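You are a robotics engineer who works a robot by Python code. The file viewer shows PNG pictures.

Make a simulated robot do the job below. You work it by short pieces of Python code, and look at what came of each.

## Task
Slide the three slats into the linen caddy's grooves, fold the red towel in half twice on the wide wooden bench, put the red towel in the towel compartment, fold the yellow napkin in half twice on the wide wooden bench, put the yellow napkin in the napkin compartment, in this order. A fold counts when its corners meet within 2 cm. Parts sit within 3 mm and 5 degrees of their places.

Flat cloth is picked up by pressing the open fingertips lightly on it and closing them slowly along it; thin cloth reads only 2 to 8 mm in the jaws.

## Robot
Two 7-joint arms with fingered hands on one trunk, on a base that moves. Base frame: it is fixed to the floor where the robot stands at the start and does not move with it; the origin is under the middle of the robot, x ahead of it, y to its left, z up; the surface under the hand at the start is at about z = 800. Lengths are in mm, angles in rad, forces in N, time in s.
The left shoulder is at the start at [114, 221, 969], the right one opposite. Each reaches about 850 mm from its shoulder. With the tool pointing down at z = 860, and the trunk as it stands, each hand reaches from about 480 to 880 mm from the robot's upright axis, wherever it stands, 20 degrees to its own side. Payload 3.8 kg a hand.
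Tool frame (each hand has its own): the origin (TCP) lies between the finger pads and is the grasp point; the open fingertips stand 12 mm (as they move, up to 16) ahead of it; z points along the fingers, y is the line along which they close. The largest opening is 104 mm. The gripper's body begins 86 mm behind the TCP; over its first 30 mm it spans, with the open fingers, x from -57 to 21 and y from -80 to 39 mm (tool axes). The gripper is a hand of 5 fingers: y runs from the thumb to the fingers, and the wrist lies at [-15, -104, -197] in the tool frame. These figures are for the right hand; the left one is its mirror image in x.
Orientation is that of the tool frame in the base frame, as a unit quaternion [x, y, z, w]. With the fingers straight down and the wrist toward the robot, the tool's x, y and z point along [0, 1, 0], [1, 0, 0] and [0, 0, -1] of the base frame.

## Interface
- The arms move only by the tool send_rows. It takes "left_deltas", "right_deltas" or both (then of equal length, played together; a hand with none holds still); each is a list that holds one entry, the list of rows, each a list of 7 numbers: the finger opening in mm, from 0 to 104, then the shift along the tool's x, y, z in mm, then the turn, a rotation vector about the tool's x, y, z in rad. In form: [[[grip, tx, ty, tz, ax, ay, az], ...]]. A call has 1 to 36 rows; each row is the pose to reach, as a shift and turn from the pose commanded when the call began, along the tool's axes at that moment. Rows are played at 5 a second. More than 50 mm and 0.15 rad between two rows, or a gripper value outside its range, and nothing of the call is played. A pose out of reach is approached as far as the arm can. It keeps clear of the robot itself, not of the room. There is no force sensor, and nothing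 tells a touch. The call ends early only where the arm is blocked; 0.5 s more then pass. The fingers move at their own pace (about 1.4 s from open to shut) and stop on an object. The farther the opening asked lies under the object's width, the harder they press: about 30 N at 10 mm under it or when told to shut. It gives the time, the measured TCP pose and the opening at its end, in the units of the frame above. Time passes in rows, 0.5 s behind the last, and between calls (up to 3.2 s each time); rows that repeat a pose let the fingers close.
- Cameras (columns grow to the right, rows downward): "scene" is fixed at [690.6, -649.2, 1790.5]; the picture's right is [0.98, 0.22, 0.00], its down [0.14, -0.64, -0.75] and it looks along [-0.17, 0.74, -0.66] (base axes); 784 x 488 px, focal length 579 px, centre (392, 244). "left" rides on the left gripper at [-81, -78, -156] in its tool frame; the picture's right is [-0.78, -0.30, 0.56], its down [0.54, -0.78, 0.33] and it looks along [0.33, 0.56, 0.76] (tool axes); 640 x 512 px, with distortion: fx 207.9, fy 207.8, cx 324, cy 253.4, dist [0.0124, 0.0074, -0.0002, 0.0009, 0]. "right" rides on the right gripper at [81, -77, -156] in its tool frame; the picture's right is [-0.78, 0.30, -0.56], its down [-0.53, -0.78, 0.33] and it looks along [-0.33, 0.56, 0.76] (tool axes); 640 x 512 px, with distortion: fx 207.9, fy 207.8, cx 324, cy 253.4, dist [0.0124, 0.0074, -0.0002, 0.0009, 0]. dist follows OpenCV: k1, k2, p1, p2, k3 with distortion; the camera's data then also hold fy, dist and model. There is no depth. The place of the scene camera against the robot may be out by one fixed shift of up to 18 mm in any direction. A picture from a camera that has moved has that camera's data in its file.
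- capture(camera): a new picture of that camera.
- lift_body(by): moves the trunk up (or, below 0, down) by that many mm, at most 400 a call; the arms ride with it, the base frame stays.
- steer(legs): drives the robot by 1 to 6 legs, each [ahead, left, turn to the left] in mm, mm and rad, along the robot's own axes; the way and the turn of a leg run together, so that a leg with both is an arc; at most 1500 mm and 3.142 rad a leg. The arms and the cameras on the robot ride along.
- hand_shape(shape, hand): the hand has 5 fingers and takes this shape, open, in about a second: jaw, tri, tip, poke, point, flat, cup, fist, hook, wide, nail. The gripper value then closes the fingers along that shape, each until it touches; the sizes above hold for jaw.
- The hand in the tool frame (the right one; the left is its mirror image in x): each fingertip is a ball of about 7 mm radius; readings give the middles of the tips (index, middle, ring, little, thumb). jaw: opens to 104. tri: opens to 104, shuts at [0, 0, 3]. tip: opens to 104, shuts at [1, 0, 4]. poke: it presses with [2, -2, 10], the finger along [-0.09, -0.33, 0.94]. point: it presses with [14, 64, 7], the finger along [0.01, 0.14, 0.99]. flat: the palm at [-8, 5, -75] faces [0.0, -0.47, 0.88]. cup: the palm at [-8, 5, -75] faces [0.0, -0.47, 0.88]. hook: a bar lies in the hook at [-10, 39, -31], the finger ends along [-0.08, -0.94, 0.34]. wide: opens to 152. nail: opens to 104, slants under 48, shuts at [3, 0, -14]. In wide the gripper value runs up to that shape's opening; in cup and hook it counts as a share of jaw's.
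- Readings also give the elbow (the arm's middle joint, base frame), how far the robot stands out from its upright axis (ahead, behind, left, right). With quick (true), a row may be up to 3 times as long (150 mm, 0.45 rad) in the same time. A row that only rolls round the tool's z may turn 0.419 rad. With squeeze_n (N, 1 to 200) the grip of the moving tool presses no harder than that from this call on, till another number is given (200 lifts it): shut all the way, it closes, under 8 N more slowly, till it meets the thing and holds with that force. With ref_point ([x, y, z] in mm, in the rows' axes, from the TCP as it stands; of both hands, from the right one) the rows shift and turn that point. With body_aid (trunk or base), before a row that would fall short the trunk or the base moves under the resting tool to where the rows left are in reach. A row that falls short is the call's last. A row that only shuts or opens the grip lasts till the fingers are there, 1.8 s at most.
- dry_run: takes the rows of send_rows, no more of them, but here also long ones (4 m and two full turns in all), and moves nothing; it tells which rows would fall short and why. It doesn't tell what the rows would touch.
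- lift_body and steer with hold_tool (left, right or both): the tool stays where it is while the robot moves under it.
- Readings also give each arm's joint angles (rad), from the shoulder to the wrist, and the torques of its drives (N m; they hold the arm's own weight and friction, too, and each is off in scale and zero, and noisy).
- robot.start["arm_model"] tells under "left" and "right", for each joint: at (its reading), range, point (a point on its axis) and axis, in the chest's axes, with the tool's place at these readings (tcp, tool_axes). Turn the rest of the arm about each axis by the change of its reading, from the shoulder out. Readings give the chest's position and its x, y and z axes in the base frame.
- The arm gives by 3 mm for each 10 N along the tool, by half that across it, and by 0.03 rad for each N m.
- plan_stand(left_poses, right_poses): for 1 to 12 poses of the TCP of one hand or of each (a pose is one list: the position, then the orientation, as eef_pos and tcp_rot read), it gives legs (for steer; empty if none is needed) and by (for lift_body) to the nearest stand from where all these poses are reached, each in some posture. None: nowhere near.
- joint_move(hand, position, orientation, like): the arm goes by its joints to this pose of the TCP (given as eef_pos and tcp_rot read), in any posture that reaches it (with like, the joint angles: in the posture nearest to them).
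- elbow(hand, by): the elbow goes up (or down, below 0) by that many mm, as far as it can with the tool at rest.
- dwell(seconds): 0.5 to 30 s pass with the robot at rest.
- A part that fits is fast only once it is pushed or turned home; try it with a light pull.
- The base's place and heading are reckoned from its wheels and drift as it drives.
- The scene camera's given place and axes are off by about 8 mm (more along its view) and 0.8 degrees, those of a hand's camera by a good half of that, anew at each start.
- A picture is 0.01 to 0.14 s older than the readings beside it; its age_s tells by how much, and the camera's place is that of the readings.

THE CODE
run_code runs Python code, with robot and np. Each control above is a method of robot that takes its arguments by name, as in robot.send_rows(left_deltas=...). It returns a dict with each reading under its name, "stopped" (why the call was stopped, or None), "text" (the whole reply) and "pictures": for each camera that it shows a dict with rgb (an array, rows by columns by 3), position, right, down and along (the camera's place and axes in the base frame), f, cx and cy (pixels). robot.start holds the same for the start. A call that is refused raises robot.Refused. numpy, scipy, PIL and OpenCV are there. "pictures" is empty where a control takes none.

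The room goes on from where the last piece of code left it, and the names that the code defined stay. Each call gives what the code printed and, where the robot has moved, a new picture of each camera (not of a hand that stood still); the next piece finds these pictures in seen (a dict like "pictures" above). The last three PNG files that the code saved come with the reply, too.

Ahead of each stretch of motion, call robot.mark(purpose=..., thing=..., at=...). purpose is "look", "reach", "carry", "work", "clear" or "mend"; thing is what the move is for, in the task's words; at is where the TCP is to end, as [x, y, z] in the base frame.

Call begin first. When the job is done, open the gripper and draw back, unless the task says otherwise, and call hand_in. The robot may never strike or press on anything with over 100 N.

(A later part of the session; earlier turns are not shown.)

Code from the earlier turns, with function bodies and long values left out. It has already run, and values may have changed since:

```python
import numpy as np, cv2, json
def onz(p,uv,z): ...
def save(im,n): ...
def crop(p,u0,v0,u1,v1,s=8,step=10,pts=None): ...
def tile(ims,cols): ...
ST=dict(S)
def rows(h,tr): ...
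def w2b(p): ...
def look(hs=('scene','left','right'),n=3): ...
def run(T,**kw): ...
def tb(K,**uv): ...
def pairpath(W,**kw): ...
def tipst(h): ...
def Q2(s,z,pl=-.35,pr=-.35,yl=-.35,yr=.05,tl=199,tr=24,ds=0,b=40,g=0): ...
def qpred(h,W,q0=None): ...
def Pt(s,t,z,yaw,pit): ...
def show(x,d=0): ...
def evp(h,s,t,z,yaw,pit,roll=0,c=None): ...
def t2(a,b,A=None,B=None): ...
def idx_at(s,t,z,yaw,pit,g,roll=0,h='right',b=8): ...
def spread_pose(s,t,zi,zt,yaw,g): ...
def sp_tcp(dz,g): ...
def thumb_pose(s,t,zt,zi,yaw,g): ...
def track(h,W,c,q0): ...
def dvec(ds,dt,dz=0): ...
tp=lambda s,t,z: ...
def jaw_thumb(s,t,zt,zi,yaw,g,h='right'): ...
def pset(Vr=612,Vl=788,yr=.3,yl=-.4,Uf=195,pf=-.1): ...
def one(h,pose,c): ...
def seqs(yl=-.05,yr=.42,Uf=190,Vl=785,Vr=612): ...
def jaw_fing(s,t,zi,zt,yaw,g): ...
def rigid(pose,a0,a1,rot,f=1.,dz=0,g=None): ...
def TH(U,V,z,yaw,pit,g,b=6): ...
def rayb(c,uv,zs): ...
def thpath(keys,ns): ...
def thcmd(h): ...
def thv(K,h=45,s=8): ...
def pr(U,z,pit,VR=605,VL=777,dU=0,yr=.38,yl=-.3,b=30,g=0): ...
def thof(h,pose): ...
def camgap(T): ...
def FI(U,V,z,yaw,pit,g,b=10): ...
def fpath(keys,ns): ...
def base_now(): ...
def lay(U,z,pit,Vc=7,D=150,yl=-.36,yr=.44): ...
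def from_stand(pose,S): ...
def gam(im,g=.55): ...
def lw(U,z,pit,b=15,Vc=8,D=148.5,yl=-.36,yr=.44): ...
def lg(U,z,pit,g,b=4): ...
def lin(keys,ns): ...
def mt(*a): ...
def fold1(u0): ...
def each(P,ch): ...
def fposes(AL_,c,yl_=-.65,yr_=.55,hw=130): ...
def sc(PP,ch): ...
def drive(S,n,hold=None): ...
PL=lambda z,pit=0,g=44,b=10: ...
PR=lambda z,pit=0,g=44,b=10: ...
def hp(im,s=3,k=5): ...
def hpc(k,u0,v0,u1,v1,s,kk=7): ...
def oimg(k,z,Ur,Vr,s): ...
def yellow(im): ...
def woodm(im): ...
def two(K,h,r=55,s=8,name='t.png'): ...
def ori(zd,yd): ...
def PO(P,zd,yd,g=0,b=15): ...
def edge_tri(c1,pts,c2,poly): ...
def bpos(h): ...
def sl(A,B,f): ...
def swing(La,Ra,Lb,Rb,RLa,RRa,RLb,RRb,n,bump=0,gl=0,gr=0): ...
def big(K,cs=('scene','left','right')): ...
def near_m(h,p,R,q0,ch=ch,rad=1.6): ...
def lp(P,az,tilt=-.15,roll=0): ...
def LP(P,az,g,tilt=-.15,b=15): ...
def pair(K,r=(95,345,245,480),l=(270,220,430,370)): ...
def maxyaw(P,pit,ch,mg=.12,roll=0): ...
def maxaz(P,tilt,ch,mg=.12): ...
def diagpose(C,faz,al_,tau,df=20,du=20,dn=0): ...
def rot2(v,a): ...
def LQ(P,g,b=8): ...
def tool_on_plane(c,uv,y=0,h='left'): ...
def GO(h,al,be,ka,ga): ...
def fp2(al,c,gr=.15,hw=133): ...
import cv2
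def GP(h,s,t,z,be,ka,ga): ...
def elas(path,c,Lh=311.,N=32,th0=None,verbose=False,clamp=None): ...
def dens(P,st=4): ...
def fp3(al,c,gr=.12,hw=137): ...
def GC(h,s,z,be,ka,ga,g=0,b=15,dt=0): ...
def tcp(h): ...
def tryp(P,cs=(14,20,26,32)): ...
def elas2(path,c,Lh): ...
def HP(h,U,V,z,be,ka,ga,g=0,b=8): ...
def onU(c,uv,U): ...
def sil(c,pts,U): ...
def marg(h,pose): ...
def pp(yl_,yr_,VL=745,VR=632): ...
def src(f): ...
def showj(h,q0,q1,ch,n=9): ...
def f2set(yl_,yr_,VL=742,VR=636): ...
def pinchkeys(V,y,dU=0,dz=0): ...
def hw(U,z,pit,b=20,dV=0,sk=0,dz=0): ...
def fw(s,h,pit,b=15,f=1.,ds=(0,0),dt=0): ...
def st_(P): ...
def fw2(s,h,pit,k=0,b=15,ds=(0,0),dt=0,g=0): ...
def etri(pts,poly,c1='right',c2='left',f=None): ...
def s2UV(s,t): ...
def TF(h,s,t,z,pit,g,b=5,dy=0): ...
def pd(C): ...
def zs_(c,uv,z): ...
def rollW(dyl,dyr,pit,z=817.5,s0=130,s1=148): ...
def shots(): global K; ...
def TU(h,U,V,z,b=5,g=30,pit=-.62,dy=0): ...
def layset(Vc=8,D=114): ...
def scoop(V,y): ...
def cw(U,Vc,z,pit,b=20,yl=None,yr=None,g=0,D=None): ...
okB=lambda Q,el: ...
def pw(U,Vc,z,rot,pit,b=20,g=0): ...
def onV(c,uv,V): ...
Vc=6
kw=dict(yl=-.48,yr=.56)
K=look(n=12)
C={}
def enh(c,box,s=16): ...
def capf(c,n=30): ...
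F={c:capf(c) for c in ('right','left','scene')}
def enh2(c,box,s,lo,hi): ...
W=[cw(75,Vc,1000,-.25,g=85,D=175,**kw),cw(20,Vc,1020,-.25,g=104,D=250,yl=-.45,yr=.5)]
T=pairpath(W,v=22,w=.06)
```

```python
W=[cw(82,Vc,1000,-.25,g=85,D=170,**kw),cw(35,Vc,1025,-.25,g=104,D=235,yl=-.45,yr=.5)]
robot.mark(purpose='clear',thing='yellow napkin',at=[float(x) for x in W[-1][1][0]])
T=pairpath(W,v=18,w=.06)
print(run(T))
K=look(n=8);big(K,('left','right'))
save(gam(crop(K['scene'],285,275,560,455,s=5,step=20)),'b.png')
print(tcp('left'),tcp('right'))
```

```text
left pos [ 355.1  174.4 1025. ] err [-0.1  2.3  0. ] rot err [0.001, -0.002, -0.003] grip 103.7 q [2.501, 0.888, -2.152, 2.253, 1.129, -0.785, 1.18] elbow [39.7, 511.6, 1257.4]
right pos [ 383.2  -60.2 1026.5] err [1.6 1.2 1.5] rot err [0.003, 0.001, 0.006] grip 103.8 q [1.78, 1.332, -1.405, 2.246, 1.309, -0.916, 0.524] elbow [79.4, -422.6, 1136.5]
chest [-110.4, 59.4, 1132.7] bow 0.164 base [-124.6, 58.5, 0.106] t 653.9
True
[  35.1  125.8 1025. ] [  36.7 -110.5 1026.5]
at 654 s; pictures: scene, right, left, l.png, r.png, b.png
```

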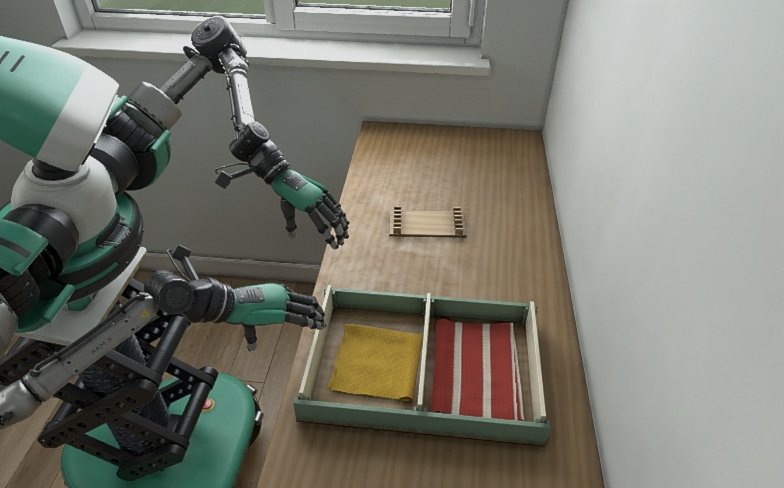

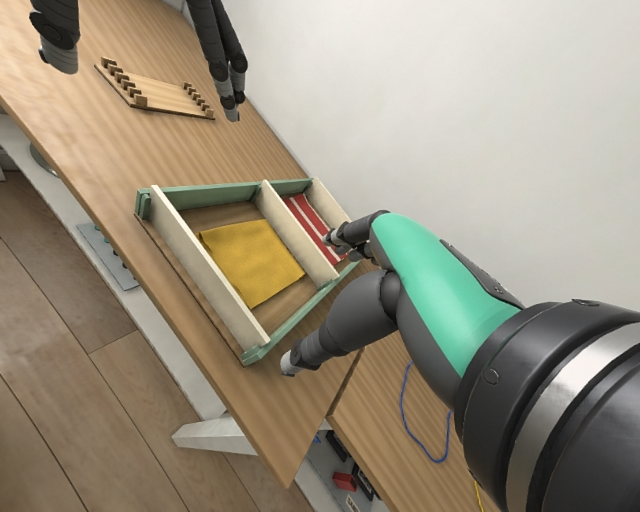

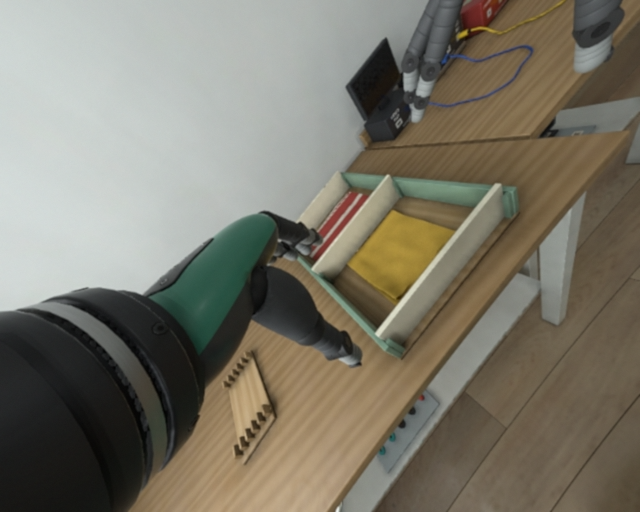

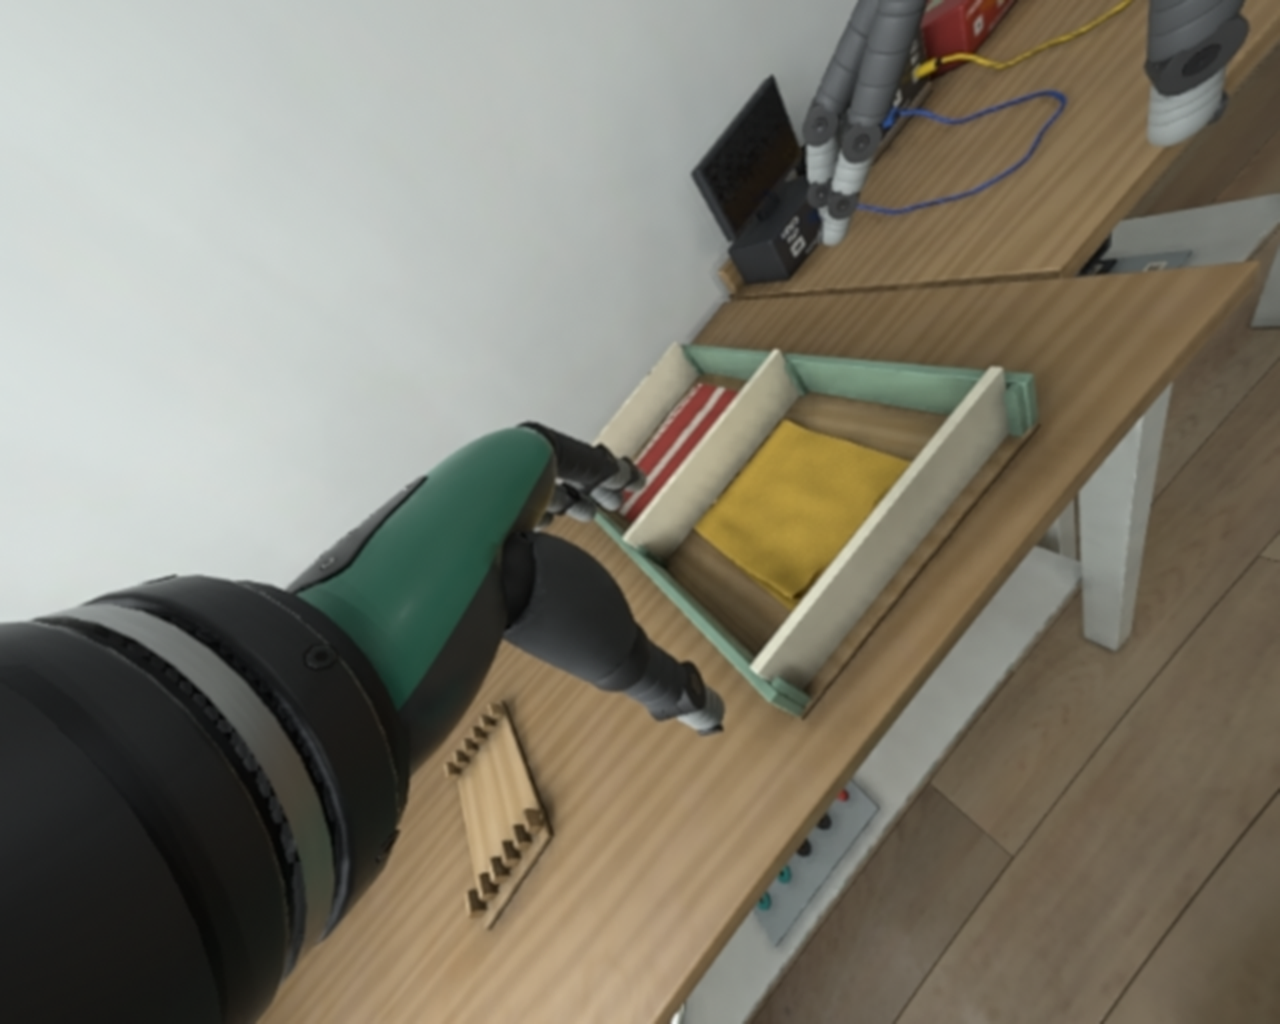

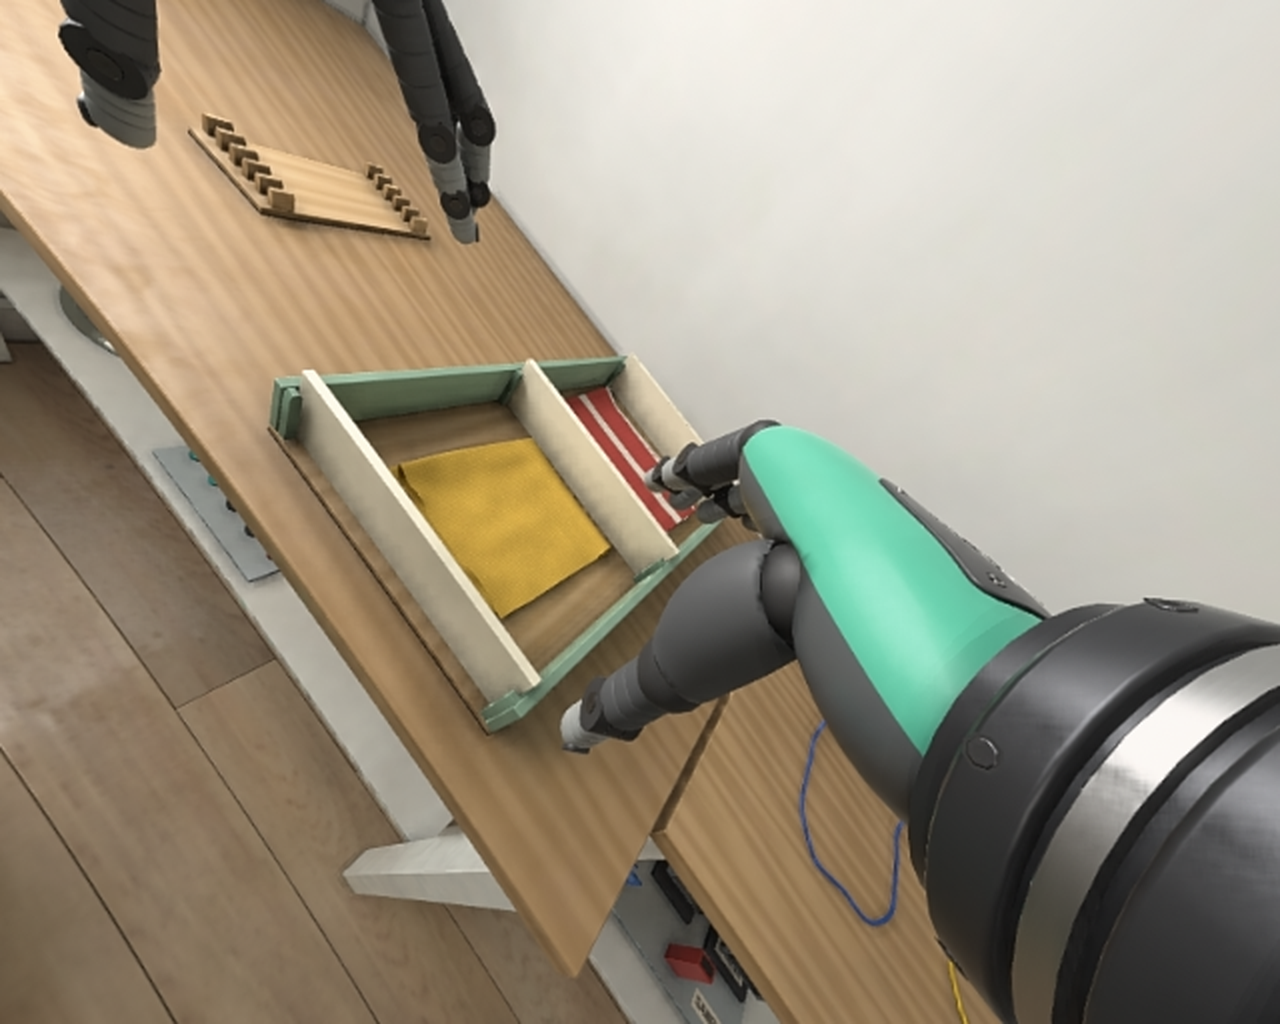

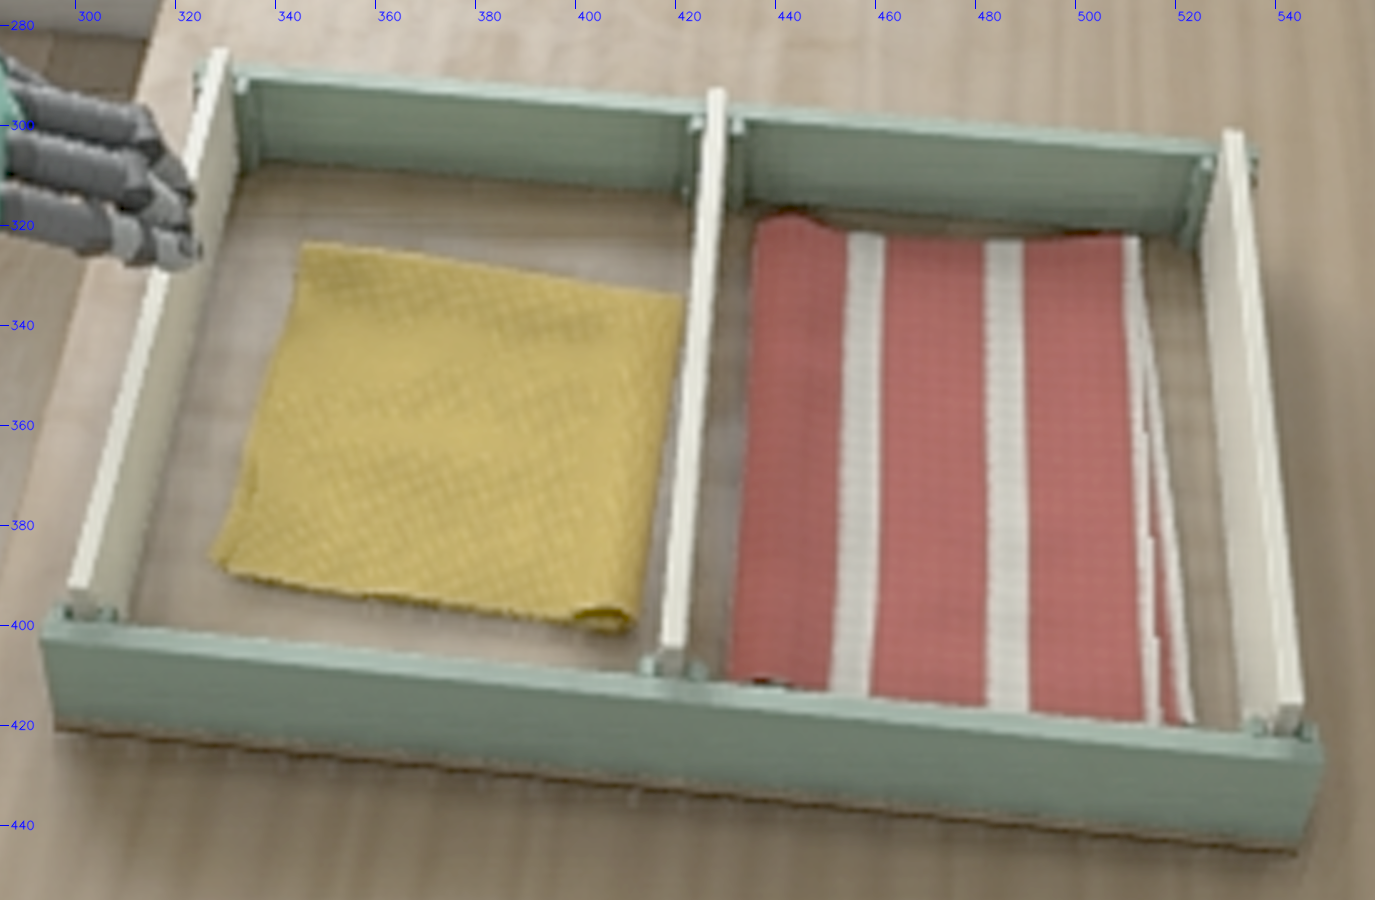

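Request:
hand_in()

```text
Handed in.
```

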